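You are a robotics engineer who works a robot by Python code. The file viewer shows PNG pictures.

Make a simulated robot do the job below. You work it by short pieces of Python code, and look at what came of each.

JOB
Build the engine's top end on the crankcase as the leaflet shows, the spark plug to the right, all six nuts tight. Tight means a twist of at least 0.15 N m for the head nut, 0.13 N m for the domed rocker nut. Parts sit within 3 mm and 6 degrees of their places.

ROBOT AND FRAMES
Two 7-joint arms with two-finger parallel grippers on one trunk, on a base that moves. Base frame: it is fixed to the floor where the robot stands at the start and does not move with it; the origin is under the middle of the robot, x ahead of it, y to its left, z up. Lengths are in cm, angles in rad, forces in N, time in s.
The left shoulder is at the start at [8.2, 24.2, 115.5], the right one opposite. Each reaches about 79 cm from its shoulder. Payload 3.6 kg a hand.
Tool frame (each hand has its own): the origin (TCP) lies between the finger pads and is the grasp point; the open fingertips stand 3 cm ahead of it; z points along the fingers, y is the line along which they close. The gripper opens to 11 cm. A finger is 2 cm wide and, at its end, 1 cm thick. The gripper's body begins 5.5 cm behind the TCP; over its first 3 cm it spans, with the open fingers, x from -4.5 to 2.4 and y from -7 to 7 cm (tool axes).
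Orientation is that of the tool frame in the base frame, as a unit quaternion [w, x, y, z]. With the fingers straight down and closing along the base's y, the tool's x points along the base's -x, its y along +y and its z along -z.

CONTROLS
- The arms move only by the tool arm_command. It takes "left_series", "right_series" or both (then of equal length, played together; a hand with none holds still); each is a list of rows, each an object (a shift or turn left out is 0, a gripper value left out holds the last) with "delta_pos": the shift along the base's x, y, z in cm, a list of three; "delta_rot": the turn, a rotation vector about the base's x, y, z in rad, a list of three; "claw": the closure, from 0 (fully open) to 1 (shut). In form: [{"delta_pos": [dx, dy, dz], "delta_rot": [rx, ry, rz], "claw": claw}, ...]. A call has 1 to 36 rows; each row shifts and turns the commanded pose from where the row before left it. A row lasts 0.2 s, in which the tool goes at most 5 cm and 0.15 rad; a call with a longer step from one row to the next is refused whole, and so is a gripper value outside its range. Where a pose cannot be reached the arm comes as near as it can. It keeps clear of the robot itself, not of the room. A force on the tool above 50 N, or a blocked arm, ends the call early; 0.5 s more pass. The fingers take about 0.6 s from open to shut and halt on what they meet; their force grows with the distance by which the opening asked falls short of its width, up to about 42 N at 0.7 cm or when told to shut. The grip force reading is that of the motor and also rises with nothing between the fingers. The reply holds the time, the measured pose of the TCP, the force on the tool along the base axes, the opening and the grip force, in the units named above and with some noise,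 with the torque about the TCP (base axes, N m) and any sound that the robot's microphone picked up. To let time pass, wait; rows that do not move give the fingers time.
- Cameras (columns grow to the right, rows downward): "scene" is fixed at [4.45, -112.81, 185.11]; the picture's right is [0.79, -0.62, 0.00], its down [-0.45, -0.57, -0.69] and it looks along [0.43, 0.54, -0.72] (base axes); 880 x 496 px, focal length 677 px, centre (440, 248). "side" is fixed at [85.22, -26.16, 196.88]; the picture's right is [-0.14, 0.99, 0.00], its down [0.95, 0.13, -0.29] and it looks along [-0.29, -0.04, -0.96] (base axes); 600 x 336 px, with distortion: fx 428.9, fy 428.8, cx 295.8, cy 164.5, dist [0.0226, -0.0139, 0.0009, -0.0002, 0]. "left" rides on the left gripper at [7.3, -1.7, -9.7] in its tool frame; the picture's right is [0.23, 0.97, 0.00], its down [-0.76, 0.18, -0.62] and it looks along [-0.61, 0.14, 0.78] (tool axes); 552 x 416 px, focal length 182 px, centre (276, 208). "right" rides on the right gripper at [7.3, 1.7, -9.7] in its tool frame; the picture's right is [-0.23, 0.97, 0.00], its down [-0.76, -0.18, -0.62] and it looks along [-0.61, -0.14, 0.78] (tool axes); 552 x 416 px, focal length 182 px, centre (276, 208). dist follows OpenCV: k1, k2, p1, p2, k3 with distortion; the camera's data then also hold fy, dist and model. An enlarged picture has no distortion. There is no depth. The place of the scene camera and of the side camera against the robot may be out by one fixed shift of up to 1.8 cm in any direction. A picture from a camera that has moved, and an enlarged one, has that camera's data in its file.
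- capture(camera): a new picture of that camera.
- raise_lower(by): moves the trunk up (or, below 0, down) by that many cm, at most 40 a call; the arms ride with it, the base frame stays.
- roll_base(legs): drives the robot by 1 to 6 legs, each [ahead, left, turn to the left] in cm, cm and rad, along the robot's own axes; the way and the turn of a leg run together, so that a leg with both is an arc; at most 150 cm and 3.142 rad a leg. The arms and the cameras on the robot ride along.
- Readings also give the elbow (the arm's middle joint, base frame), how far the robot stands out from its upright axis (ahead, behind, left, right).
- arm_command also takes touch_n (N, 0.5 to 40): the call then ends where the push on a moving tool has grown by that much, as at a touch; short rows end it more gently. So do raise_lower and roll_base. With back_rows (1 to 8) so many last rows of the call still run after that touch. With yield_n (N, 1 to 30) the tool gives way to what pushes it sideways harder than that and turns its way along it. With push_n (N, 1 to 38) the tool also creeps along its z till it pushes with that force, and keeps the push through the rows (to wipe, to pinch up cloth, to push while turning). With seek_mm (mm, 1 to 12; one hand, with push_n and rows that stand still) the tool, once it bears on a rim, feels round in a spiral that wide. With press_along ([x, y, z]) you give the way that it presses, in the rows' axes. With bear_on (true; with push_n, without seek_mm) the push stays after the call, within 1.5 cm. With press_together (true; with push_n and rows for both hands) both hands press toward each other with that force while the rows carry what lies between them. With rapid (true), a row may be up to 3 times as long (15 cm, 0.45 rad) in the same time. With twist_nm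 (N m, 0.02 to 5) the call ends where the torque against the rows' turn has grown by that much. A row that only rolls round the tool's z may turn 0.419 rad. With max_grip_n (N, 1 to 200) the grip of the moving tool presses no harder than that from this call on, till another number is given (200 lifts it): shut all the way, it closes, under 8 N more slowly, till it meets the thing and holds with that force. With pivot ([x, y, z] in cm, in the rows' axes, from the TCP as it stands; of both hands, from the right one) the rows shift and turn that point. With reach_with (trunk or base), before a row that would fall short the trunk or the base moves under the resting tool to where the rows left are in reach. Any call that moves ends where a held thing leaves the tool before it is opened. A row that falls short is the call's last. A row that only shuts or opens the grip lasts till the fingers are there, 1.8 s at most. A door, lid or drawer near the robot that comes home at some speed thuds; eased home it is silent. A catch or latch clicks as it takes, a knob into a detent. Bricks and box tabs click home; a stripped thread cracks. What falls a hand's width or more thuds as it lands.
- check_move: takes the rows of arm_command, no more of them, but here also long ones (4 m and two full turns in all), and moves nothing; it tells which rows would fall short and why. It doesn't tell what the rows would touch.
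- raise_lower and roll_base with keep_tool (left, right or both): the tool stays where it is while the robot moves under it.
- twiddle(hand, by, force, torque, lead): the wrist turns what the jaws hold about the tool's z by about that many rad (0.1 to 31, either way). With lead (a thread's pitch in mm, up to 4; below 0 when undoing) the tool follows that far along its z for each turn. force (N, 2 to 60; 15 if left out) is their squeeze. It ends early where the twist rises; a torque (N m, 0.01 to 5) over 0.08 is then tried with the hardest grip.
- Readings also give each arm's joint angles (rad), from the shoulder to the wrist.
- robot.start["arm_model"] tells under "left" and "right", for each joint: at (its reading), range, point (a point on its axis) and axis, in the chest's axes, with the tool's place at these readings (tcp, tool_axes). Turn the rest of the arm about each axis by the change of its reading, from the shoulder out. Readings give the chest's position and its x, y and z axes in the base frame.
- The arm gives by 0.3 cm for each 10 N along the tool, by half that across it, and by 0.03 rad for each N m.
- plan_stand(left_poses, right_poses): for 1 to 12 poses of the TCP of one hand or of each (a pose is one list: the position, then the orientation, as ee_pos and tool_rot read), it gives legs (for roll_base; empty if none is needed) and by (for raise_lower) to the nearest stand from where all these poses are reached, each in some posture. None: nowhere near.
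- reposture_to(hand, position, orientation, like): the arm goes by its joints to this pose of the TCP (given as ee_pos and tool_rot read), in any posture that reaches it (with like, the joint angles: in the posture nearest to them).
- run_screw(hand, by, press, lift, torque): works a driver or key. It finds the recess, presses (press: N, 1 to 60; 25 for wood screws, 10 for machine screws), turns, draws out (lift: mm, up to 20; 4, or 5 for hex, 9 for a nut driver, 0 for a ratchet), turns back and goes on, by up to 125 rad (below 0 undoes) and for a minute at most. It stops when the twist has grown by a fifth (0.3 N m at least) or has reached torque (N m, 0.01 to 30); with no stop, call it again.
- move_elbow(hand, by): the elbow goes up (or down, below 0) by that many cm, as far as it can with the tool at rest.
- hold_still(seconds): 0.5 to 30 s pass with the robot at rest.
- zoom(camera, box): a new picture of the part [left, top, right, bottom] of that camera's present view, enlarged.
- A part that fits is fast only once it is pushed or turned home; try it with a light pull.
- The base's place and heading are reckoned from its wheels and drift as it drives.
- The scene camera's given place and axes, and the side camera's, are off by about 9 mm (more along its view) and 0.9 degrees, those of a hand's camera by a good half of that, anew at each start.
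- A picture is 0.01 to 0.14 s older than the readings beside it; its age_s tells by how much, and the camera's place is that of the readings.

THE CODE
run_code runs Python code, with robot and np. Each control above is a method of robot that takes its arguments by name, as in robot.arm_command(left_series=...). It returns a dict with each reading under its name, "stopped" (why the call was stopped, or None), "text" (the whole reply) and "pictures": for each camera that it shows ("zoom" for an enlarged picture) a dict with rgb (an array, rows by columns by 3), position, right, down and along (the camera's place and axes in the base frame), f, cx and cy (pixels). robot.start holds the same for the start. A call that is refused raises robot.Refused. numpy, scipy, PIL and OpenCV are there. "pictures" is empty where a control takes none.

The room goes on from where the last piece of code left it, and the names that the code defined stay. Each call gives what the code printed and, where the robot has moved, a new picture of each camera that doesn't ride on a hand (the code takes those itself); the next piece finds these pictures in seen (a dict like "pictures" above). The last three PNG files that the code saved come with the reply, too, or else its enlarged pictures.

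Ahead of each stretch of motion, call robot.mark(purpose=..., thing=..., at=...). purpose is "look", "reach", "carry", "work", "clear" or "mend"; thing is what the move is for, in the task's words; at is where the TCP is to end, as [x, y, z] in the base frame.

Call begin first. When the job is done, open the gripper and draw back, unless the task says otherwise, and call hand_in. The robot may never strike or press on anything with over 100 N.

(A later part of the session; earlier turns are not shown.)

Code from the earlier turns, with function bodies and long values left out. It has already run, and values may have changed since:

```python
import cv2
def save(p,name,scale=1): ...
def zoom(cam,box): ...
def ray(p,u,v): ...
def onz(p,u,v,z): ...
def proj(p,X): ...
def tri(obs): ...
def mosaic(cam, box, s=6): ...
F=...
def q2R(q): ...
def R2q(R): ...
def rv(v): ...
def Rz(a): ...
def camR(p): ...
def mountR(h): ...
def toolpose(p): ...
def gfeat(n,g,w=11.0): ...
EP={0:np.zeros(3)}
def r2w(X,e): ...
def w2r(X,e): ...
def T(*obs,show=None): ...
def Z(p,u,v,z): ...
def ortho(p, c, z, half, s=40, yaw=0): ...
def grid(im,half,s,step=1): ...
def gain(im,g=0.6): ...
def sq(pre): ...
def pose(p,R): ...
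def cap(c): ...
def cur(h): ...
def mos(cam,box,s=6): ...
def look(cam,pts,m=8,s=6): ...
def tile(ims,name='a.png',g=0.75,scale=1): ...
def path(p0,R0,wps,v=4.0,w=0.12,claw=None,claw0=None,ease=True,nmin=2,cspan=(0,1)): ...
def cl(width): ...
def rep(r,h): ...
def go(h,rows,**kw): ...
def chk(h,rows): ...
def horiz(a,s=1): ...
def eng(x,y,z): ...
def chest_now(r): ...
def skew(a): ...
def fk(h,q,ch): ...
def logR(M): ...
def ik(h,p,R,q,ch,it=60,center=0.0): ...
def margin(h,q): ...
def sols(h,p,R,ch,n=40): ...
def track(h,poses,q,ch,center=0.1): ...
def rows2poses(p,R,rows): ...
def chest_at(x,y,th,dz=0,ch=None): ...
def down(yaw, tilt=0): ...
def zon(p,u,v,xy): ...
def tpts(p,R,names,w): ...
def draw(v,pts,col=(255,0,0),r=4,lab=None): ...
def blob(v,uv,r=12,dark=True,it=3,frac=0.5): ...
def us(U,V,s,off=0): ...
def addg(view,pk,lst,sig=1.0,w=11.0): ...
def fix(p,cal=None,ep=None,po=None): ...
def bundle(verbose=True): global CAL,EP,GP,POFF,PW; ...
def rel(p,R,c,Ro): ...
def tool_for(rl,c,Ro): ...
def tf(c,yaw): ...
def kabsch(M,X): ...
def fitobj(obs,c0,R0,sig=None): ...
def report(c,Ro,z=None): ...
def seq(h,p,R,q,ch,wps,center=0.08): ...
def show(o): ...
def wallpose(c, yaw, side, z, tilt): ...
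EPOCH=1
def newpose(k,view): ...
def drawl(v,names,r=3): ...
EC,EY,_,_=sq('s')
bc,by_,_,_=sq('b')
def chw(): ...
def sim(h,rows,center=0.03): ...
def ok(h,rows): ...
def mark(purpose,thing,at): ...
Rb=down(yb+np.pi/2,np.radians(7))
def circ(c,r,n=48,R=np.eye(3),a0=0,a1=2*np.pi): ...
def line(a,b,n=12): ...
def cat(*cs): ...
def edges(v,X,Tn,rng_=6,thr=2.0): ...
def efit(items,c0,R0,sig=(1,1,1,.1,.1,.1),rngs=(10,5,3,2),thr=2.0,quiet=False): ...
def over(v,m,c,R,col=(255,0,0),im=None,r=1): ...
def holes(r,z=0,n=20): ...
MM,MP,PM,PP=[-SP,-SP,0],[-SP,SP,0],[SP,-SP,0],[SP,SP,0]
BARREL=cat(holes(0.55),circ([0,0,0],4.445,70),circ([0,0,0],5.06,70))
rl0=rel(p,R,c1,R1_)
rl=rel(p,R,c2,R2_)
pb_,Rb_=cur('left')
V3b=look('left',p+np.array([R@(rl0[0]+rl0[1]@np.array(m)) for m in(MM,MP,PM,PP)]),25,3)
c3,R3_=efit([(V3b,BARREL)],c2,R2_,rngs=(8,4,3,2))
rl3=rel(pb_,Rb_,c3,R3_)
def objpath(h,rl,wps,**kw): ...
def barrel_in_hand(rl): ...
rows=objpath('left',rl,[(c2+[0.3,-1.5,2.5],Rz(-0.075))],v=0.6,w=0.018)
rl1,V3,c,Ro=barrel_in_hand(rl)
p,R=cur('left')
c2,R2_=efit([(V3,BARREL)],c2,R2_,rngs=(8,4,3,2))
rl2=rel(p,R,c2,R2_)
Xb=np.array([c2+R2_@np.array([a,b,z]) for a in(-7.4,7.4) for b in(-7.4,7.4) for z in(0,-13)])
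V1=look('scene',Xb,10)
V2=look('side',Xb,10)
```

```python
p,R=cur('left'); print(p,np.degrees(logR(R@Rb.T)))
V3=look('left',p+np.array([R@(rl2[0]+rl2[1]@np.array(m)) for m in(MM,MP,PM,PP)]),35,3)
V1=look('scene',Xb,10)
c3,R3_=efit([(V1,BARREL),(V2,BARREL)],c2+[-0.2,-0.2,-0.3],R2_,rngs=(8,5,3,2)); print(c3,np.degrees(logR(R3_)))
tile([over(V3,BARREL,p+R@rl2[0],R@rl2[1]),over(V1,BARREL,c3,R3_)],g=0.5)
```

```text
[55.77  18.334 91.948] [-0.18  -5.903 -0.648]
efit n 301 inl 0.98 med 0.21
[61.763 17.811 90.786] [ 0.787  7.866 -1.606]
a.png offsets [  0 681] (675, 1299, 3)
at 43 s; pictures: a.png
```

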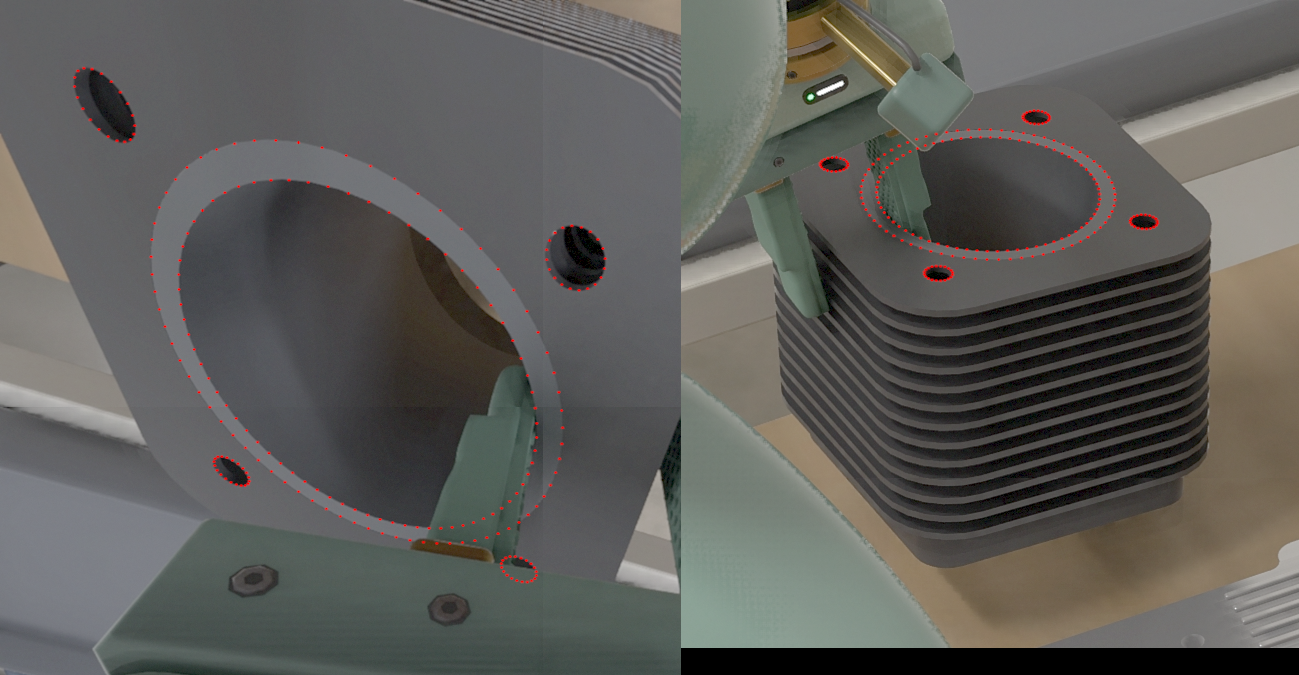

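```python
mark('mend','cylinder barrel',p-[0,0,2.4])
r=go('left',[{'delta_pos':[0,0,-1.8]},{'delta_pos':[0,0,-0.6]}])
p,R=cur('left'); V3=look('left',np.array([c3+[a,b,-3] for a,b,_ in(MM,MP,PM,PP)]),35,3); V1=look('scene',Xb-[0,0,2],10); V2=look('side',Xb,10)
tile([V3,V1,V2],g=0.5)
```

```text
t 43.9 stopped stopped in row 1 (left hand): the force on the tool passed its limit at 71 N (the readings are from after the stop); the commanded pose is now the measured one | pos [56.15, 18.1, 92.17] F [0.4, -0.5, -0.7] M [-0.01, 0.03, -0.02] w 0.0 32.9 j [1.953, 1.168, -1.972, 1.831, -2.162, 1.536, -1.632] elbow [26.79, 24.07, 117.33]
   > left joints allow a turn about the tool's z of: [1.396, -5.061]
   > stops so far: 1, the hardest at 71 N
   > stopped in row 1 (left hand): the force on the tool passed its limit at 71 N (the readings are from after the stop); the commanded pose is now the measured one
a.png offsets [   0  615 1233] (642, 1845, 3)
at 44 s; hardest force stop 71 N; pictures: scene, side, a.png
```

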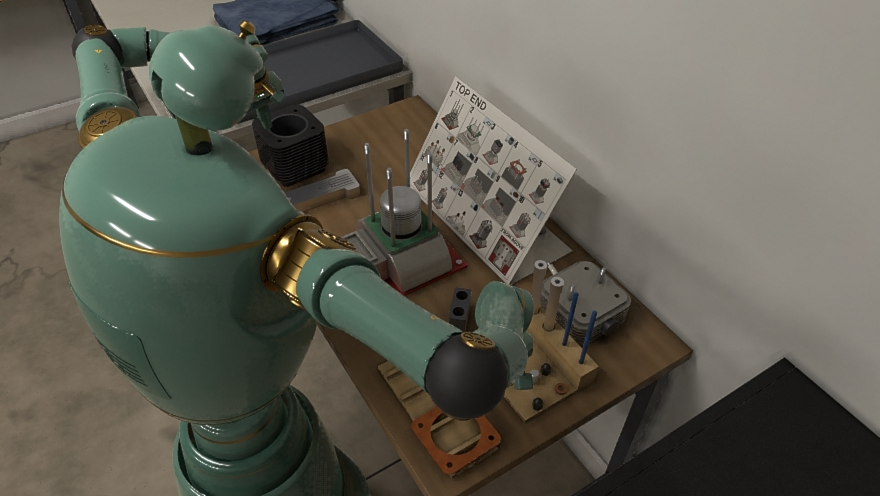

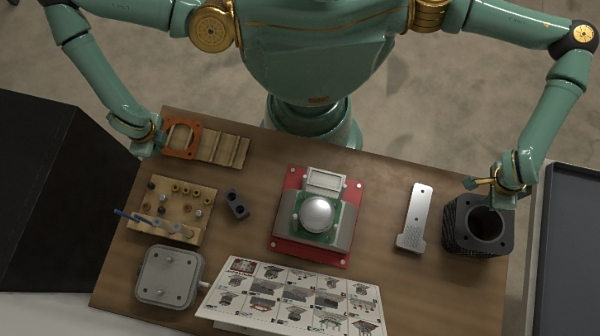

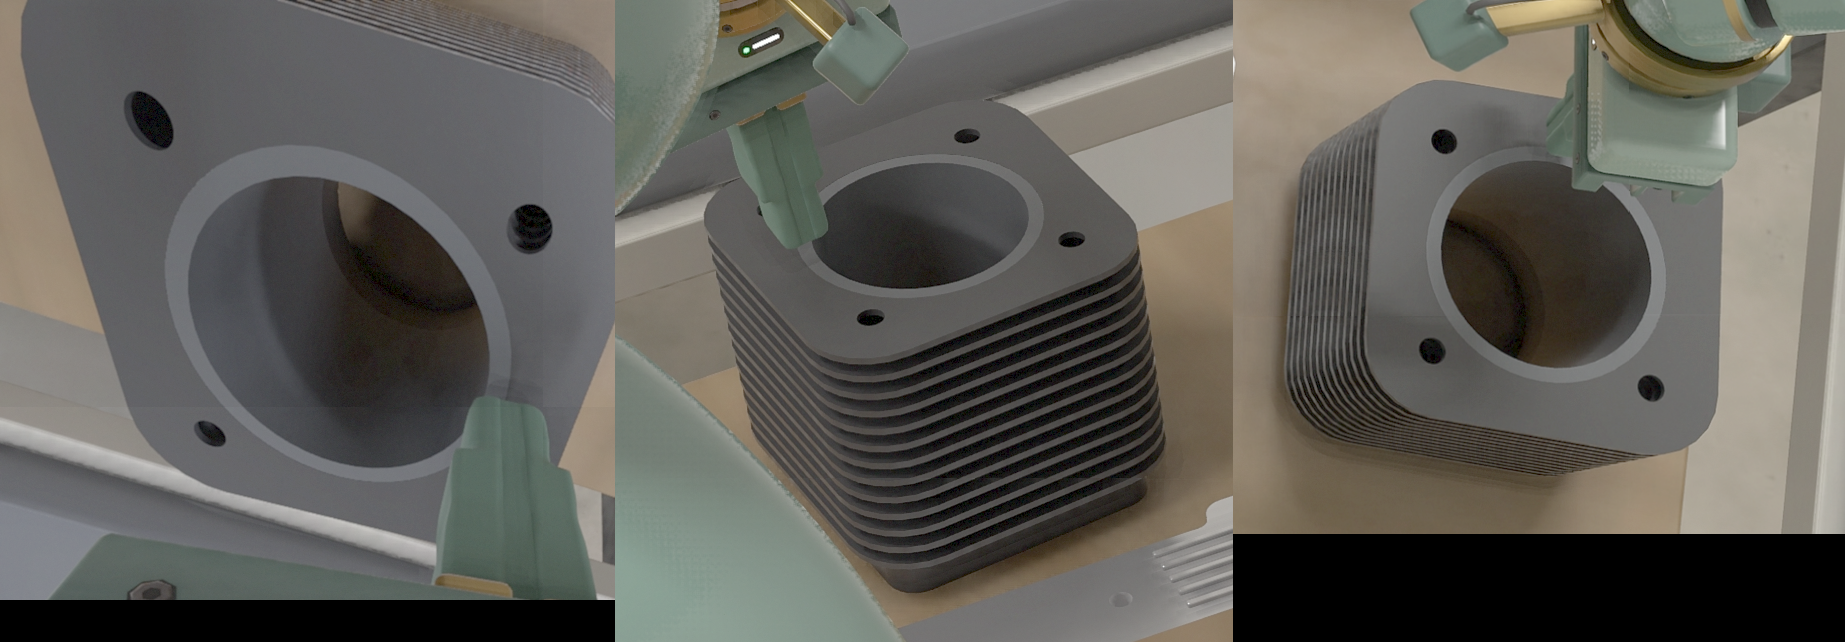

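```python
obs=[(V1,m,a-615,b) for m,a,b in((MM,870,317),(PM,1071,239),(PP,967,136))]+[(V2,m,a-1233,b) for m,a,b in((MM,1444,141),(PM,1432,351),(PP,1651,388))]
bc,Rbar=fitobj(obs,bc,Rz(by_)); bc,Rbar=efit([(V1,BARREL),(V2,BARREL)],bc,Rbar,rngs=(3,2)); print(bc,np.degrees(logR(Rbar)))
c,Ro=fitobj([(V3,m,a,b) for m,a,b in((PM,149,120),(MM,530,229),(PP,210,433))],bc,Rbar,sig=[1,1,1,.02,.02,.02]); c,Ro=efit([(V3,BARREL)],c,Ro,rngs=(5,3,2)); print(c,np.degrees(logR(Ro)))
yb=logR(Rbar)[2]; Rb=down(yb+np.pi/2); pb=(c+bc)/2+[0,0,-1.8]
p,R=cur('left')
mark('mend','cylinder barrel',pb)
rows=path(p,R,[(pb+[-1.2,0,6.3],Rb),(pb+[0,0,4.5],Rb),(pb,Rb)],v=1.8,w=0.06,claw=cl(4.0),claw0=1,cspan=(0.45,0.9))
r=go('left',rows)
p,R=cur('left'); V3=look('left',np.array([bc+Rbar@np.array(m) for m in(MM,MP,PM,PP)]),25,3)
c,Ro=efit([(V3,BARREL)],bc,Rbar,rngs=(20,12,6,3,2)); print('barrel in tool',rel(p,R,c,Ro)[0],np.degrees(logR(Ro))); tile([over(V3,BARREL,c,Ro)],g=0.5,scale=0.8)
```

```text
fit resid 0.4 0.26
efit n 341 inl 0.99 med 0.12
[61.423 18.017 87.198] [-0.022 -0.07  -2.074]
fit resid 0.2 0.07
efit n 134 inl 0.99 med 0.18
[61.379 18.229 87.155] [-0.037 -0.247 -2.131]
t 46.3 stopped None | pos [61.41, 18.04, 85.35] F [0.4, -1.1, 0.0] M [-0.03, 0.0, 0.01] w 3.91 0.0 j [1.738, 0.915, -1.92, 1.388, -1.923, 1.447, -1.805] elbow [34.4, 21.15, 114.17]
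   > left joints allow a turn about the tool's z of: [1.222, -5.236]
   > stops so far: 1, the hardest at 71 N
efit n 97 inl 0.99 med 0.17
barrel in tool [-0.131 -0.371 -1.678] [-0.184 -0.113 -2.185]
a.png offsets [0] (588, 702, 3)
at 46 s; pictures: scene, side, a.png
```

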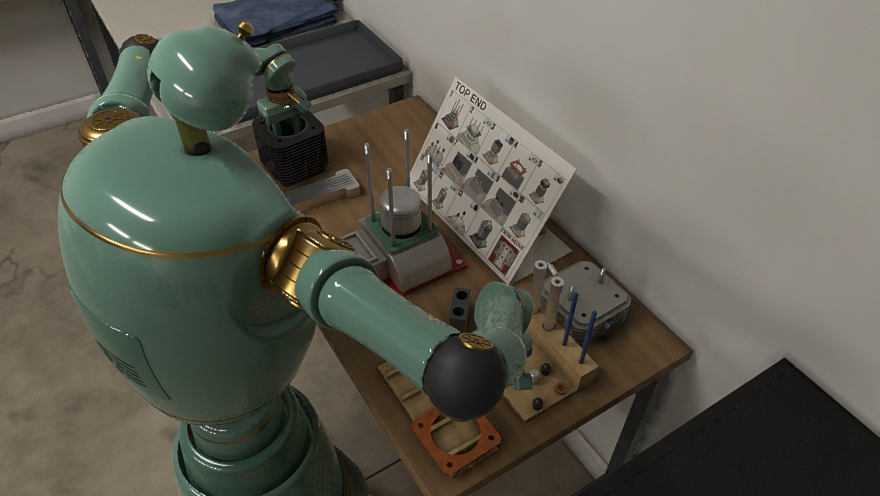

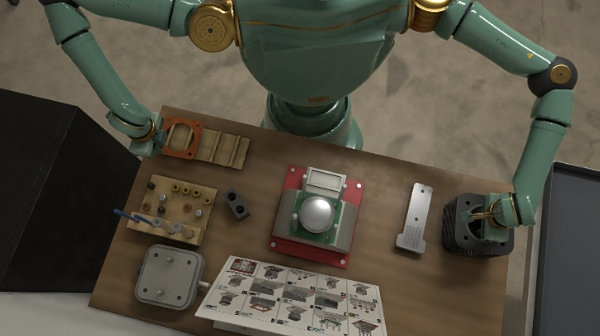

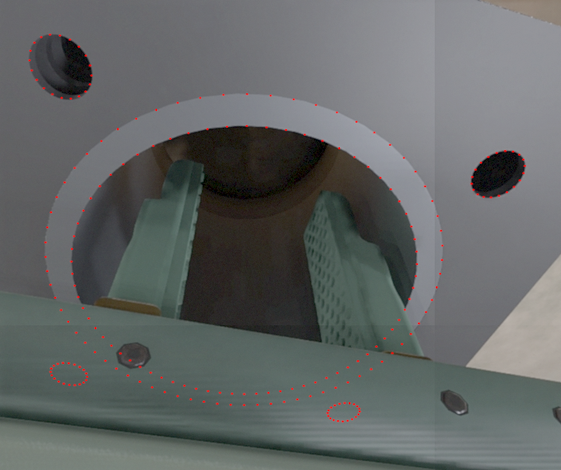

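```python
d=R@np.array([-0.13,-0.37,0.1]); E=Rz(-EP[EPOCH][2])
r=go('left',[{'delta_pos':list(E@d),'claw':cl(4.8)},{'claw':cl(5.5)},{'claw':cl(6.2)},{'claw':0.0}])
p,R=cur('left'); rlb,V3,c,Ro=barrel_in_hand((np.array([0,0,-1.8]),Rb.T@Rbar))
```

```text
t 57.4 stopped None | pos [61.83, 18.14, 85.15] F [-2.1, -0.2, -1.2] M [0.01, -0.01, 0.03] w 5.71 0.0 j [1.731, 0.901, -1.916, 1.365, -1.918, 1.445, -1.813] elbow [34.78, 20.76, 114.05]
   > left joints allow a turn about the tool's z of: [1.222, -5.236]
   > stops so far: 1, the hardest at 71 N
efit n 90 inl 0.92 med 0.24
in tool [-0.056 -0.019 -1.912] moved [-0.056 -0.019 -0.112] slip deg [ 0.294 -0.504  0.39 ]
in engine frame [-8.049 42.411 87.112] rot deg [ 0.46 -0.23  3.81]
at 59 s; pictures: scene, side, 414_zoom.png, 415_zoom.png, 416_zoom.png
```

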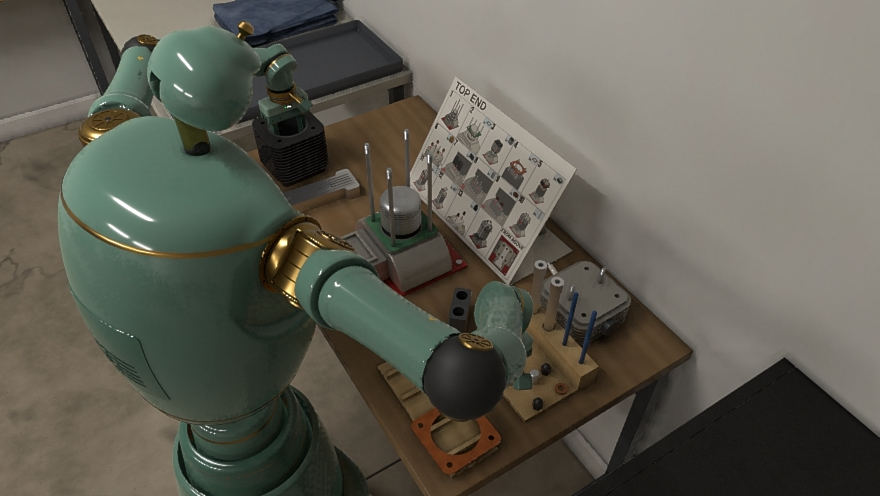

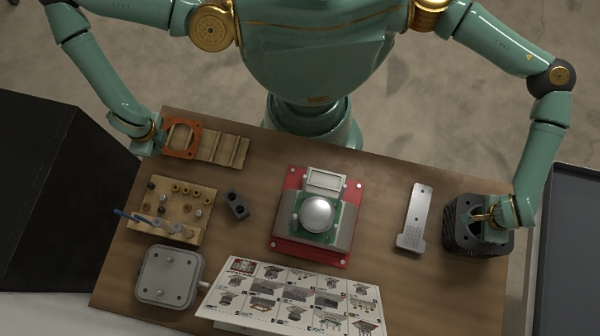

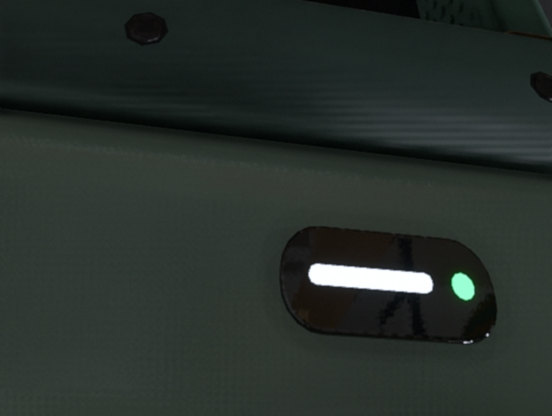

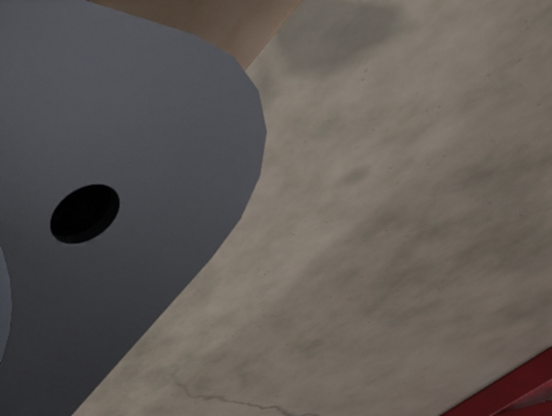

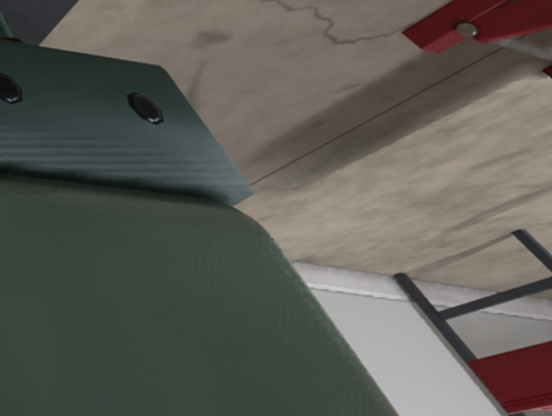

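```python
r=go('left',[{'delta_pos':[0,0,0.2]}]*4)
rlb2,V3,c,Ro=barrel_in_hand(rlb); tile([over(V3,BARREL,c,Ro)],g=0.5,scale=0.6)
```

```text
t 63.3 stopped None | pos [61.83, 18.15, 85.16] F [1.7, -3.3, -20.0] M [0.07, -0.16, 0.04] w 5.71 0.0 j [1.735, 0.906, -1.918, 1.377, -1.923, 1.445, -1.808] elbow [35.15, 20.84, 114.13]
   > left joints allow a turn about the tool's z of: [1.222, -5.236]
   > stops so far: 1, the hardest at 71 N
efit n 85 inl 0.99 med 0.21
in tool [-0.052 -0.021 -1.978] moved [ 0.004 -0.002 -0.065] slip deg [-0.247 -0.833 -0.108]
in engine frame [-8.056 42.411 87.182] rot deg [1.32 0.05 3.91]
a.png offsets [0] (588, 702, 3)
at 65 s; pictures: scene, side, a.png
```

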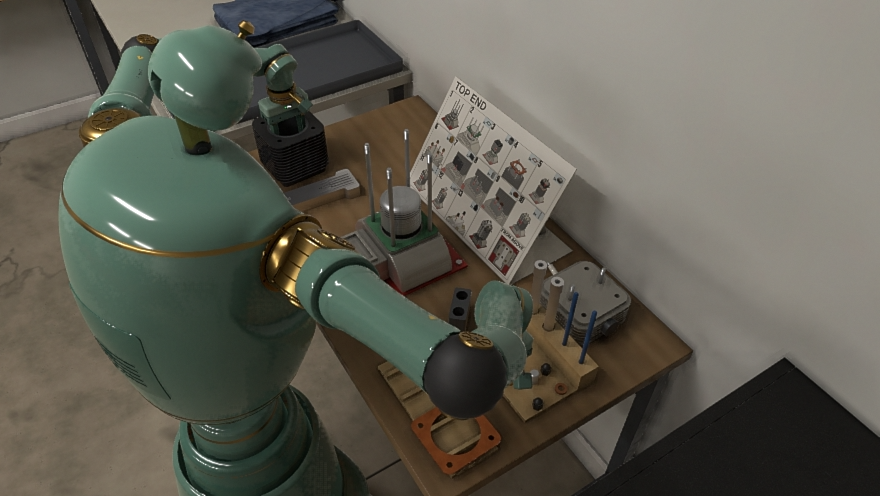

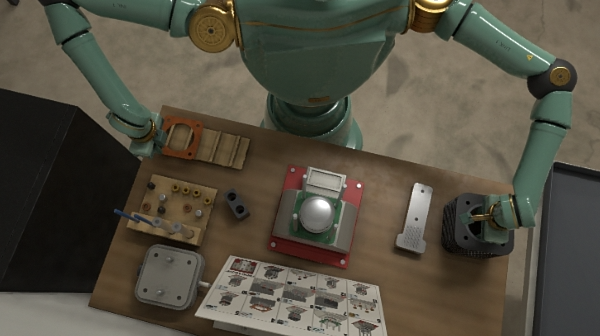

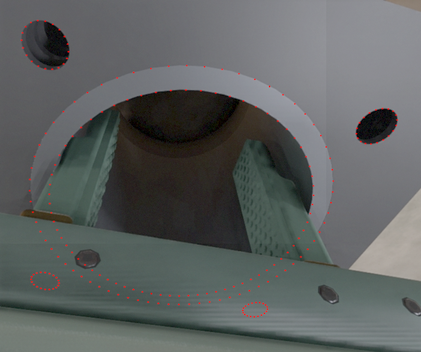

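```python
r=go('left',[{'delta_pos':[0,0,0.25]}]*4)
rlb3,V3,c,Ro=barrel_in_hand(rlb2); tile([over(V3,BARREL,c,Ro)],g=0.5,scale=0.6)
```

```text
t 69.3 stopped None | pos [61.96, 18.53, 85.88] F [-1.0, -0.3, -31.9] M [-0.01, -0.01, 0.0] w 5.71 0.2 j [1.751, 0.908, -1.916, 1.37, -1.915, 1.468, -1.833] elbow [34.75, 21.13, 114.24]
   > left joints allow a turn about the tool's z of: [1.222, -5.236]
   > stops so far: 1, the hardest at 71 N
efit n 84 inl 0.93 med 0.30
in tool [ 0.119  0.06  -2.112] moved [ 0.171  0.081 -0.134] slip deg [-0.081 -1.115 -0.18 ]
in engine frame [-8.062 42.59  88.072] rot deg [1.92 0.42 4.01]
a.png offsets [0] (585, 702, 3)
at 71 s; pictures: scene, side, a.png
```

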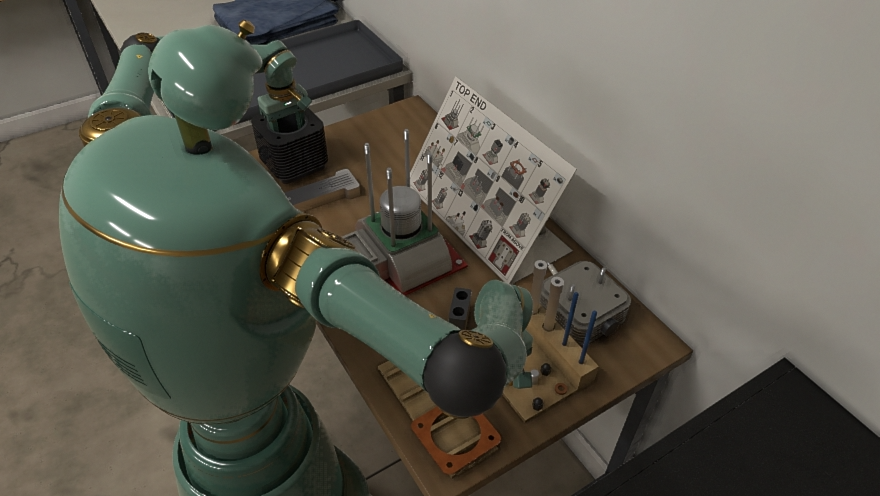

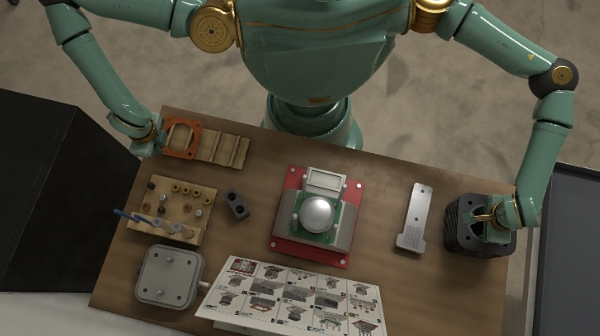

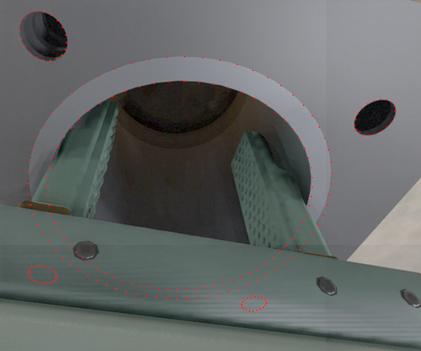

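```python
V0=mos('left',[150,40,400,220],2.2)
r=go('left',[{'claw':cl(6.22)}])
Va=mos('left',[150,40,400,220],2.2)
r=go('left',[{'claw':cl(7.5)}])
d=np.abs(gain(V0['rgb'],.5).astype(int)-gain(Va['rgb'],.5)).astype(np.uint8)*4
tile([V0,Va,d],g=0.6)
```

```text
t 79.2 stopped None | pos [61.96, 18.26, 86.34] F [-0.5, -2.2, -24.1] M [0.0, -0.07, -0.03] w 5.71 0.1 j [1.754, 0.911, -1.913, 1.374, -1.916, 1.473, -1.834] elbow [34.5, 20.68, 114.57]
   > left joints allow a turn about the tool's z of: [1.222, -5.236]
   > stops so far: 1, the hardest at 71 N
t 85.2 stopped None | pos [61.97, 18.27, 86.34] F [-3.3, 0.2, -6.4] M [-0.05, 0.06, -0.03] w 5.73 0.1 j [1.749, 0.906, -1.911, 1.363, -1.915, 1.473, -1.84] elbow [34.37, 21.03, 114.39]
   > left joints allow a turn about the tool's z of: [1.222, -5.236]
   > stops so far: 1, the hardest at 71 N
a.png offsets [   0  550 1100] (396, 1650, 3)
at 85 s; pictures: scene, side, a.png
```

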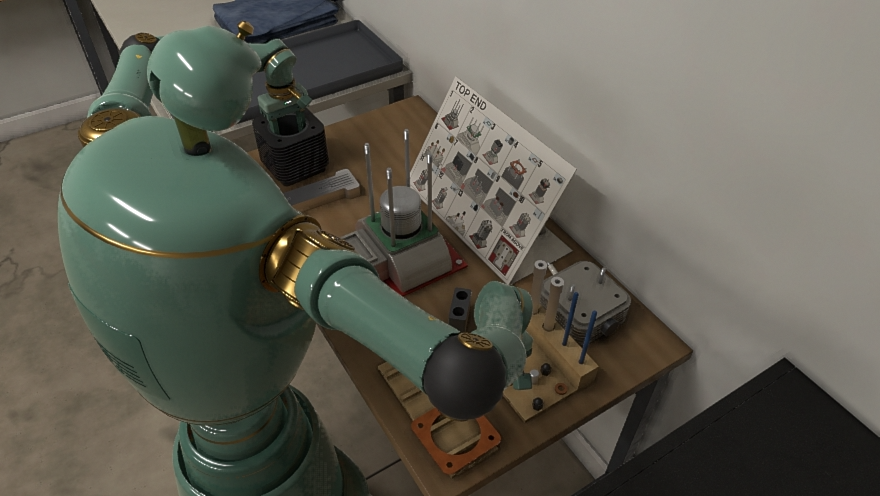

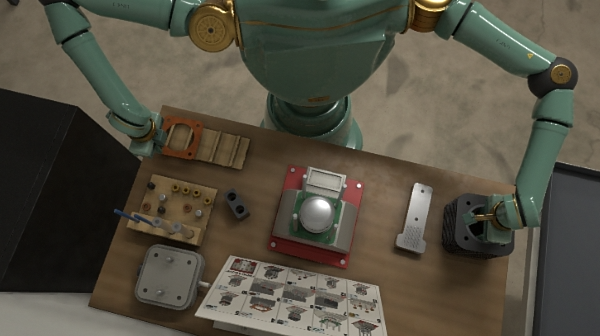

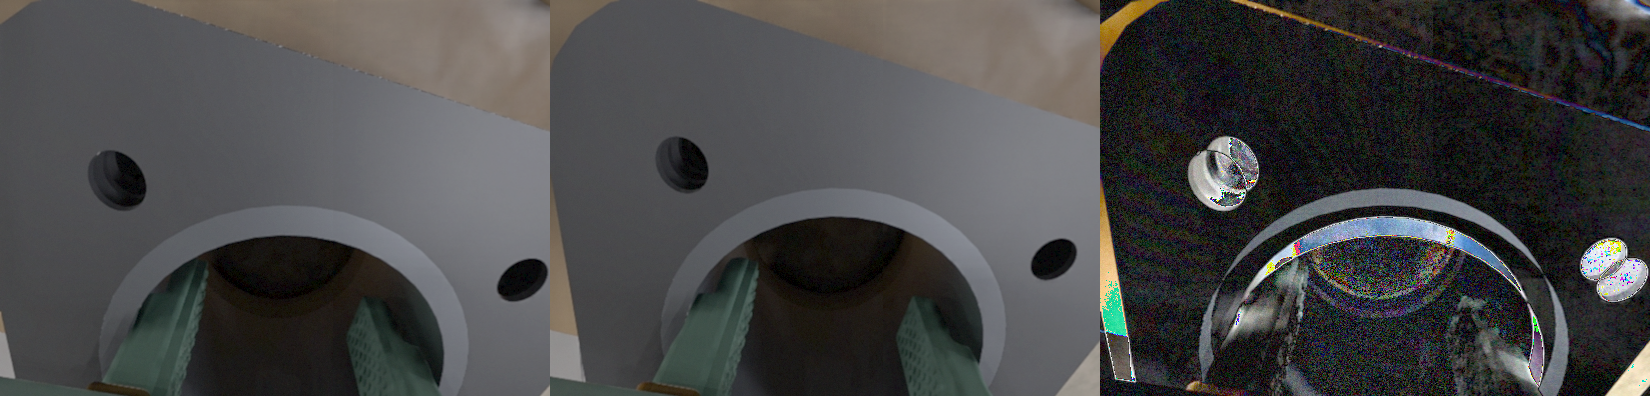

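```python
p,R=cur('left'); V0=mos('left',[150,40,400,220],2.2)
r=go('left',[{'delta_pos':[0,0,-0.2],'claw':0.0}]+[{'delta_pos':[0,0,-0.2]}]*7)
Va=mos('left',[150,40,400,220],2.2)
d=np.abs(gain(V0['rgb'],.5).astype(int)-gain(Va['rgb'],.5)).astype(np.uint8)*4
tile([V0,Va,d],g=0.6,scale=0.7)
```

```text
t 91.1 stopped None | pos [61.97, 18.26, 86.34] F [-5.2, 4.3, 13.1] M [0.01, 0.26, -0.06] w 5.73 0.0 j [1.745, 0.901, -1.909, 1.353, -1.913, 1.473, -1.847] elbow [35.03, 20.74, 114.53]
   > left joints allow a turn about the tool's z of: [1.222, -5.236]
   > stops so far: 1, the hardest at 71 N
a.png offsets [   0  550 1100] (396, 1650, 3)
at 92 s; pictures: scene, side, a.png
```

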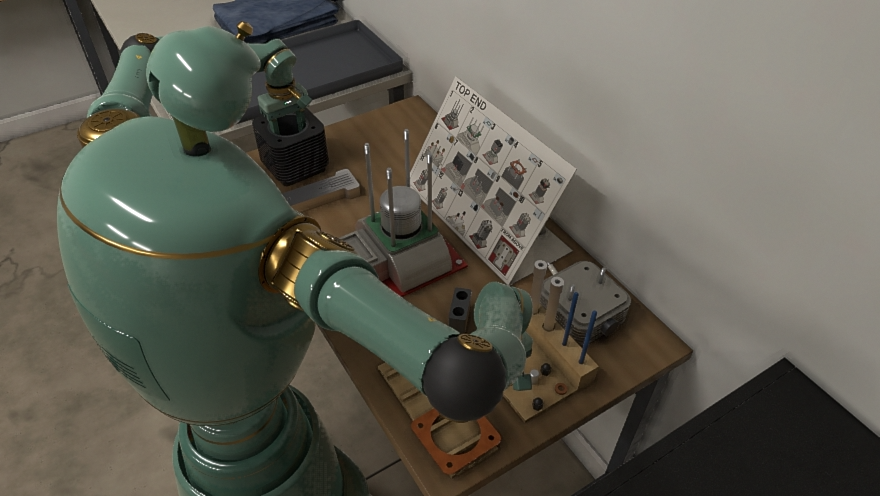

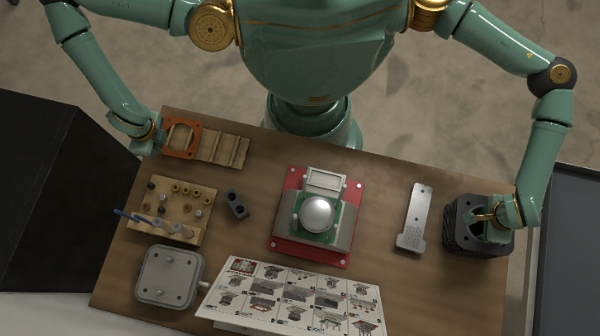

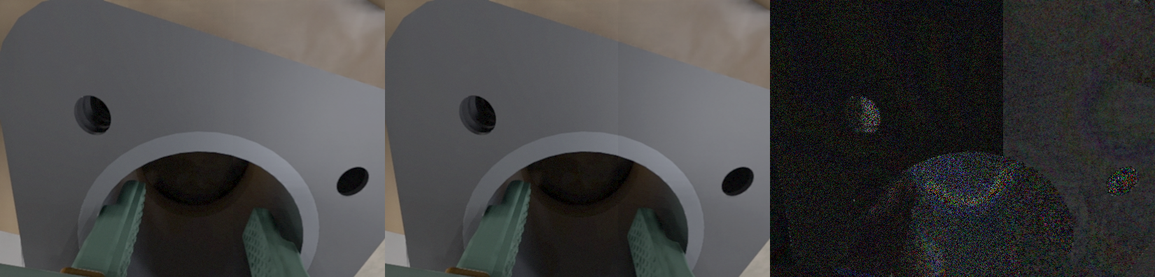

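```python
r=go('left',[{'delta_pos':[0.03,-0.02,-0.2]}]*6,touch_n=30)
Vb=mos('left',[150,40,400,220],2.2)
d=np.abs(gain(Vb['rgb'],.5).astype(int)-gain(Va['rgb'],.5)).astype(np.uint8)*4
tile([Va,Vb,d],g=0.6,scale=0.7)
```

```text
t 96.1 stopped None | pos [61.97, 18.25, 86.3] F [-14.4, 9.1, 36.5] M [-0.27, 0.25, -0.23] w 5.73 0.1 j [1.737, 0.899, -1.902, 1.346, -1.913, 1.461, -1.841] elbow [34.62, 20.81, 114.32]
   > left joints allow a turn about the tool's z of: [1.222, -5.236]
   > stops so far: 1, the hardest at 71 N
a.png offsets [   0  550 1100] (396, 1650, 3)
at 97 s; pictures: scene, side, a.png
```

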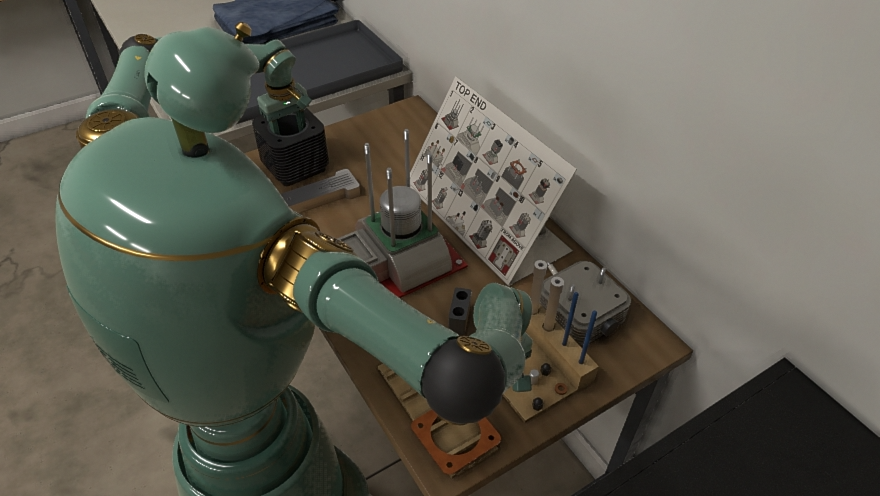

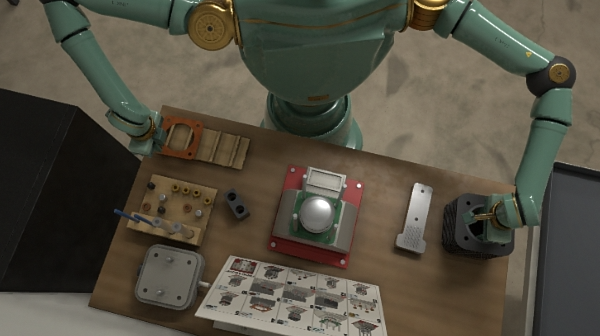

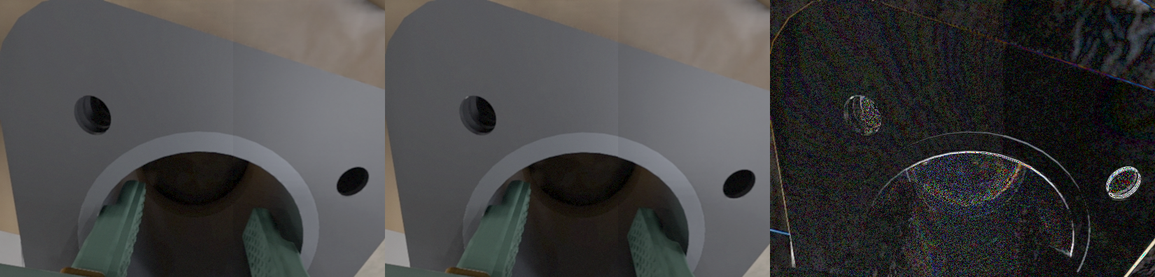

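```python
r=go('left',[{'delta_pos':[-0.15,0.09,-0.1]}]*2+[{'delta_pos':[0,0,-0.12]}]*3,touch_n=9)
Vc=mos('left',[150,40,400,220],2.2)
d=np.abs(gain(Vb['rgb'],.5).astype(int)-gain(Vc['rgb'],.5)).astype(np.uint8)*4
tile([Vb,Vc,d],g=0.6,scale=0.7)
```

```text
t 100.5 stopped stopped in row 5 (left hand): the force on the tool changed by as much as was asked; the commanded pose now lies on the row's line, as far along as the tool got | pos [62.17, 18.44, 86.21] F [-8.1, -3.1, -0.7] M [0.06, 0.07, -0.1] w 5.73 0.1 j [1.74, 0.909, -1.899, 1.361, -1.918, 1.459, -1.831] elbow [34.42, 21.01, 113.99]
   > left joints allow a turn about the tool's z of: [1.047, -5.236]
   > stops so far: 1, the hardest at 71 N
   > stopped in row 5 (left hand): the force on the tool changed by as much as was asked; the commanded pose now lies on the row's line, as far along as the tool got
a.png offsets [   0  550 1100] (396, 1650, 3)
at 101 s; pictures: scene, side, a.png
```

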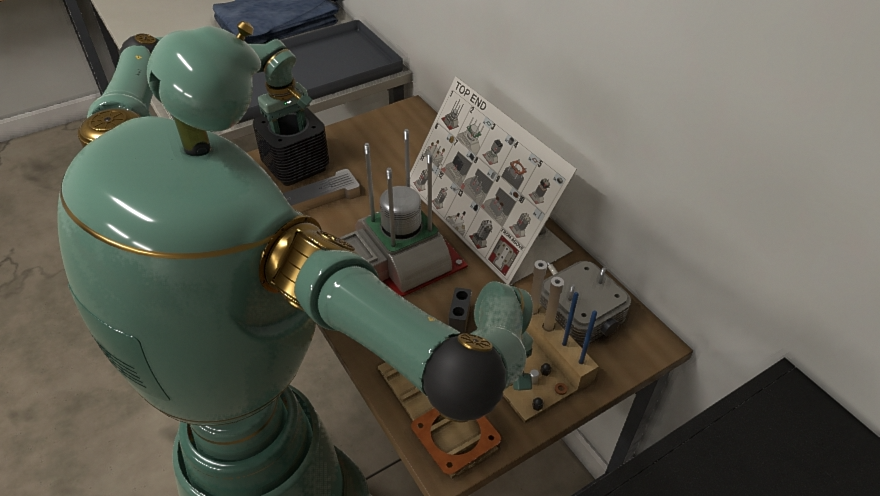

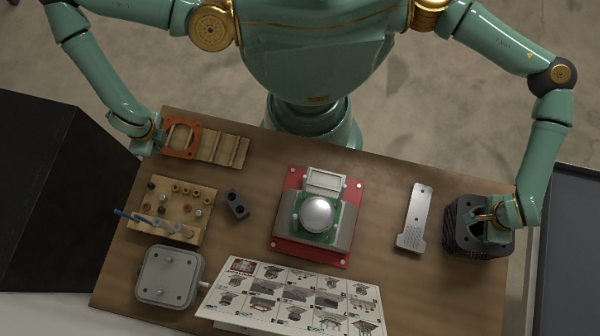

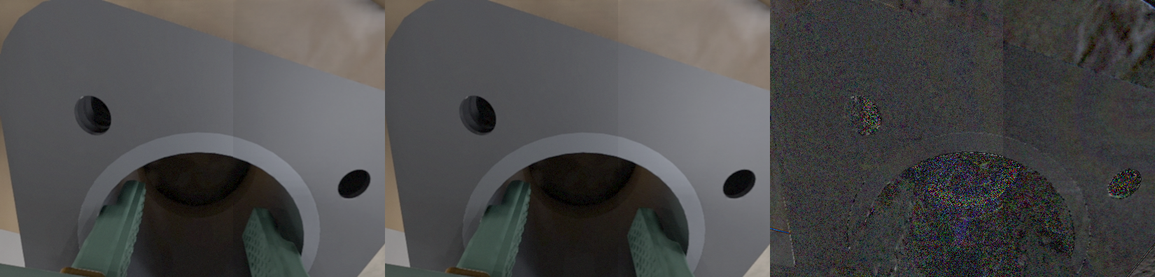

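```python
r=go('left',[{'claw':cl(5.2)},{'delta_pos':[-0.05,-0.03,-0.55]},{'delta_pos':[0,0,-0.5]},{'claw':0.0}])
V1=look('scene',Xb-[0,0,2],6); V2=look('side',Xb,6)
bc,Rbar=efit([(V1,BARREL),(V2,BARREL)],bc,Rbar,rngs=(8,5,3,2)); p,R=cur('left'); rlb=rel(p,R,bc,Rbar); print(bc,np.degrees(logR(Rbar)),rlb[0])
V0=mos('left',[150,40,400,220],2.2)
def smooth_rows(rows,k=1):
    for _ in range(k):
        P=np.array([r['delta_pos']+r['delta_rot'] for r in rows]); Q=np.array([np.convolve(P[:,i],[.25,.5,.25]) for i in range(6)]).T
        rows=[{'delta_pos':[float(x) for x in q[:3]],'delta_rot':[float(x) for x in q[3:]]} for q in Q]
    return rows
rows=objpath('left',rlb,[(bc+[0,0,5],Rbar),(bc+[0.5,-4,19],Rz(-0.05)),([63,-3,119.5],Rz(-0.07)),(eng(0,3,119.8),Rz(EY)),(eng(0,0,118.6),Rz(EY))],v=2.6)
rows=smooth_rows(rows,1); print(len(rows)); sim('left',rows); print(ok('left',rows))
tile([over(V1,BARREL,bc,Rbar),over(V2,BARREL,bc,Rbar)],g=0.6,scale=0.7)
```

```text
t 110.2 stopped None | pos [62.24, 18.39, 84.89] F [-0.1, -0.6, 1.0] M [-0.04, 0.01, -0.02] w 5.73 0.1 j [1.709, 0.901, -1.895, 1.346, -1.916, 1.429, -1.824] elbow [34.96, 20.79, 113.61]
   > left joints allow a turn about the tool's z of: [1.222, -5.236]
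   > stops so far: 1, the hardest at 71 N
efit n 235 inl 0.99 med 0.13
[61.694 18.196 87.207] [ 0.084 -0.062 -2.317] [ 0.27   0.11  -2.538]
29
model: err 0.00 margin 0.40 [ 2.26 -0.   -1.66  1.19 -1.75  2.05 -1.41]
True
a.png offsets [  0 570] (594, 1134, 3)
at 114 s; pictures: scene, side, a.png
```

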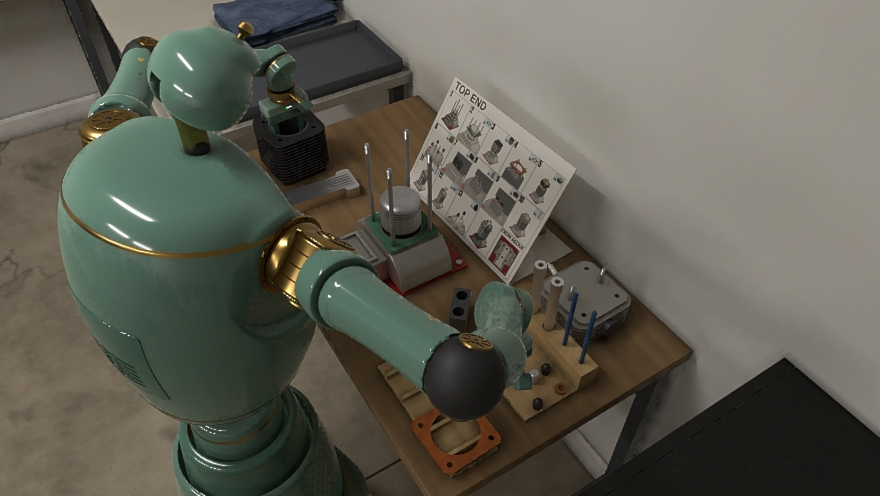

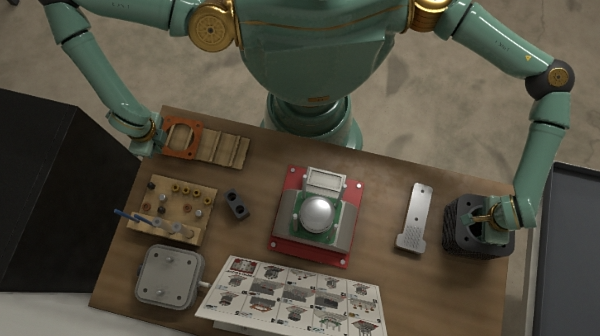

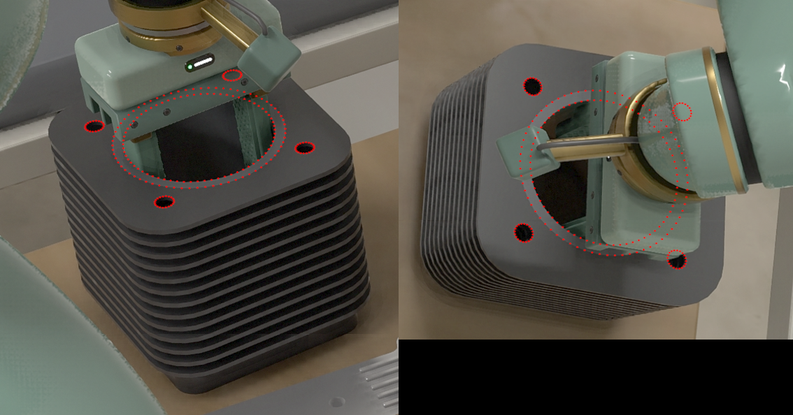

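```python
mark('carry','cylinder barrel',eng(0,0,94))
r=go('left',rows)
p,R=cur('left'); c=p+R@rlb[0]; Ro=R@rlb[1]
Xc=np.array([c+Ro@np.array([a,b,z]) for a in(-7.4,7.4) for b in(-7.4,7.4) for z in(0,-15)])
V1=look('scene',Xc,4); V2=look('side',Xc,4); Va=mos('left',[150,40,400,220],2.2)
print('in-hand shift px',cv2.phaseCorrelate(*[cv2.cvtColor(gain(v['rgb'],.5),cv2.COLOR_RGB2GRAY)[130:330,60:540].astype(np.float32) for v in(V0,Va)]))
c,Ro=efit([(V1,BARREL),(V2,BARREL)],c,Ro,rngs=(12,8,5,3,2)); report(c,Ro); report(c+Ro@[0,0,-13.05],Ro)
tile([over(V1,BARREL,c,Ro),over(V2,BARREL,c,Ro)],g=0.55)
```

```text
t 121.8 stopped None | pos [65.6, -24.5, 115.26] F [0.9, -0.2, -31.0] M [0.0, 0.03, -0.02] w 5.73 0.0 j [2.232, 0.005, -1.637, 1.211, -1.785, 2.054, -1.391] elbow [47.01, -2.12, 129.76]
   > left joints allow a turn about the tool's z of: [1.571, -4.887]
   > stops so far: 1, the hardest at 71 N
in-hand shift px ((-0.04717100829569176, -0.01685130956360581), 0.5790762797991434)
efit n 198 inl 0.96 med 0.21
in engine frame [  0.224   0.272 117.254] rot deg [ 0.13 -0.19 -0.19]
in engine frame [  0.267   0.303 104.204] rot deg [ 0.13 -0.19 -0.19]
a.png offsets [  0 708] (810, 1314, 3)
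at 126 s; pictures: scene, side, a.png
```

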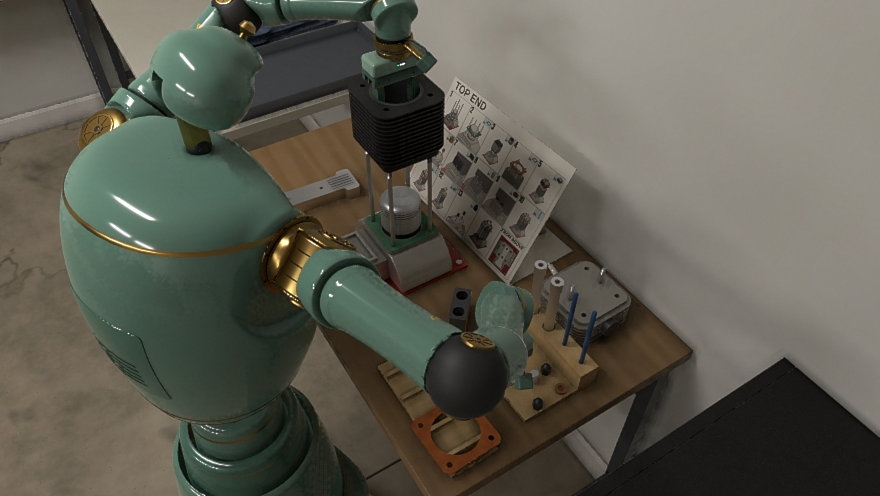

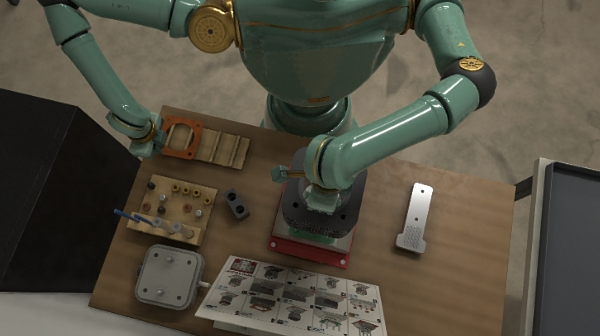

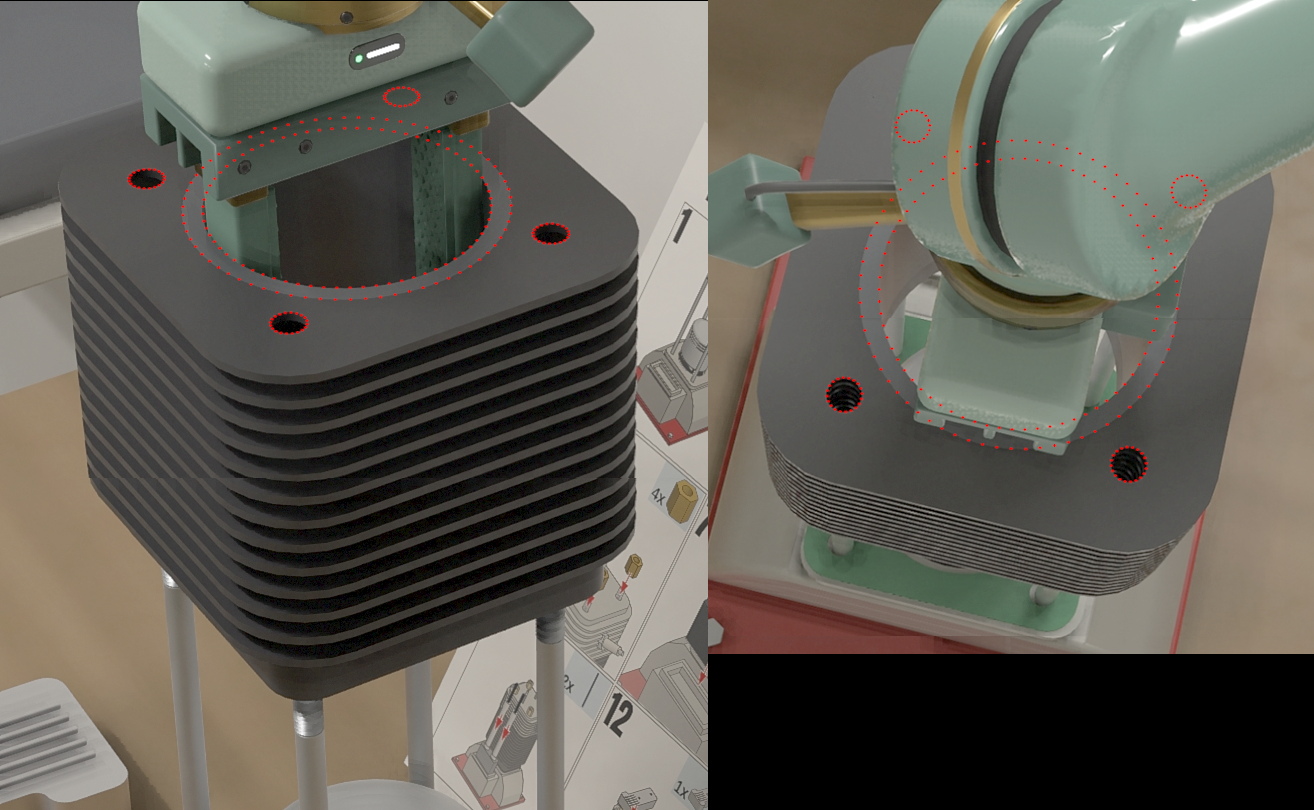

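```python
obs=[(o[0],m,o[1],o[2]) for k,m in(('s_mm',MM),('s_mp',MP),('s_pm',PM),('s_pp',PP)) for o in F[k] if o[0]['cam'] in('scene','side')]
cs,Rs=fitobj(obs,eng(0,0,104),Rz(EY)); report(cs,Rs)
def step(d,rot=(0,0,0),n=1,**kw):
    E=Rz(-EP[EPOCH][2]); return [dict(delta_pos=[float(x) for x in E@np.array(d,float)/n],delta_rot=[float(x) for x in E@np.array(rot,float)/n],**kw) for _ in range(n)]
def meas_barrel(c,Ro):
    Xc=np.array([c+Ro@np.array([a,b,z]) for a in(-7.4,7.4) for b in(-7.4,7.4) for z in(0,-15)])
    V1=look('scene',Xc,4); V2=look('side',Xc,4)
    c,Ro=efit([(V1,BARREL),(V2,BARREL)],c,Ro,rngs=(12,8,5,3,2)); report(c,Ro); report(c+Ro@[0,0,-13.05],Ro); return c,Ro,V1,V2
cb=c+Ro@[0,0,-13.05]; d=np.array([cs[0],cs[1],cb[2]+0.05])-(cb+c)/2*[1,1,0]-[0,0,cb[2]]
print(d)
r=go('left',step(d,[0,0,np.radians(0.2)],2))
c,Ro,V1,V2=meas_barrel(c+d,Ro); tile([over(V1,BARREL,c,Ro),over(V2,BARREL,c,Ro)],g=0.55,scale=0.5)
```

```text
fit resid 1.2 0.5
in engine frame [ -0.01   -0.017 104.012] rot deg [0.01 0.04 0.01]
[-0.287 -0.276  0.05 ]
t 129.7 stopped None | pos [65.28, -24.75, 115.12] F [-0.5, 0.5, -31.6] M [0.03, 0.04, -0.03] w 5.73 0.1 j [2.239, 0.002, -1.641, 1.22, -1.778, 2.053, -1.377] elbow [46.88, -2.29, 130.06]
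   > left joints allow a turn about the tool's z of: [1.571, -4.887]
   > stops so far: 1, the hardest at 71 N
efit n 173 inl 0.95 med 0.21
in engine frame [  0.026  -0.019 117.344] rot deg [-0.17  0.08  0.33]
in engine frame [  0.007  -0.058 104.295] rot deg [-0.17  0.08  0.33]
a.png offsets [  0 708] (810, 1314, 3)
at 133 s; pictures: scene, side, a.png
```

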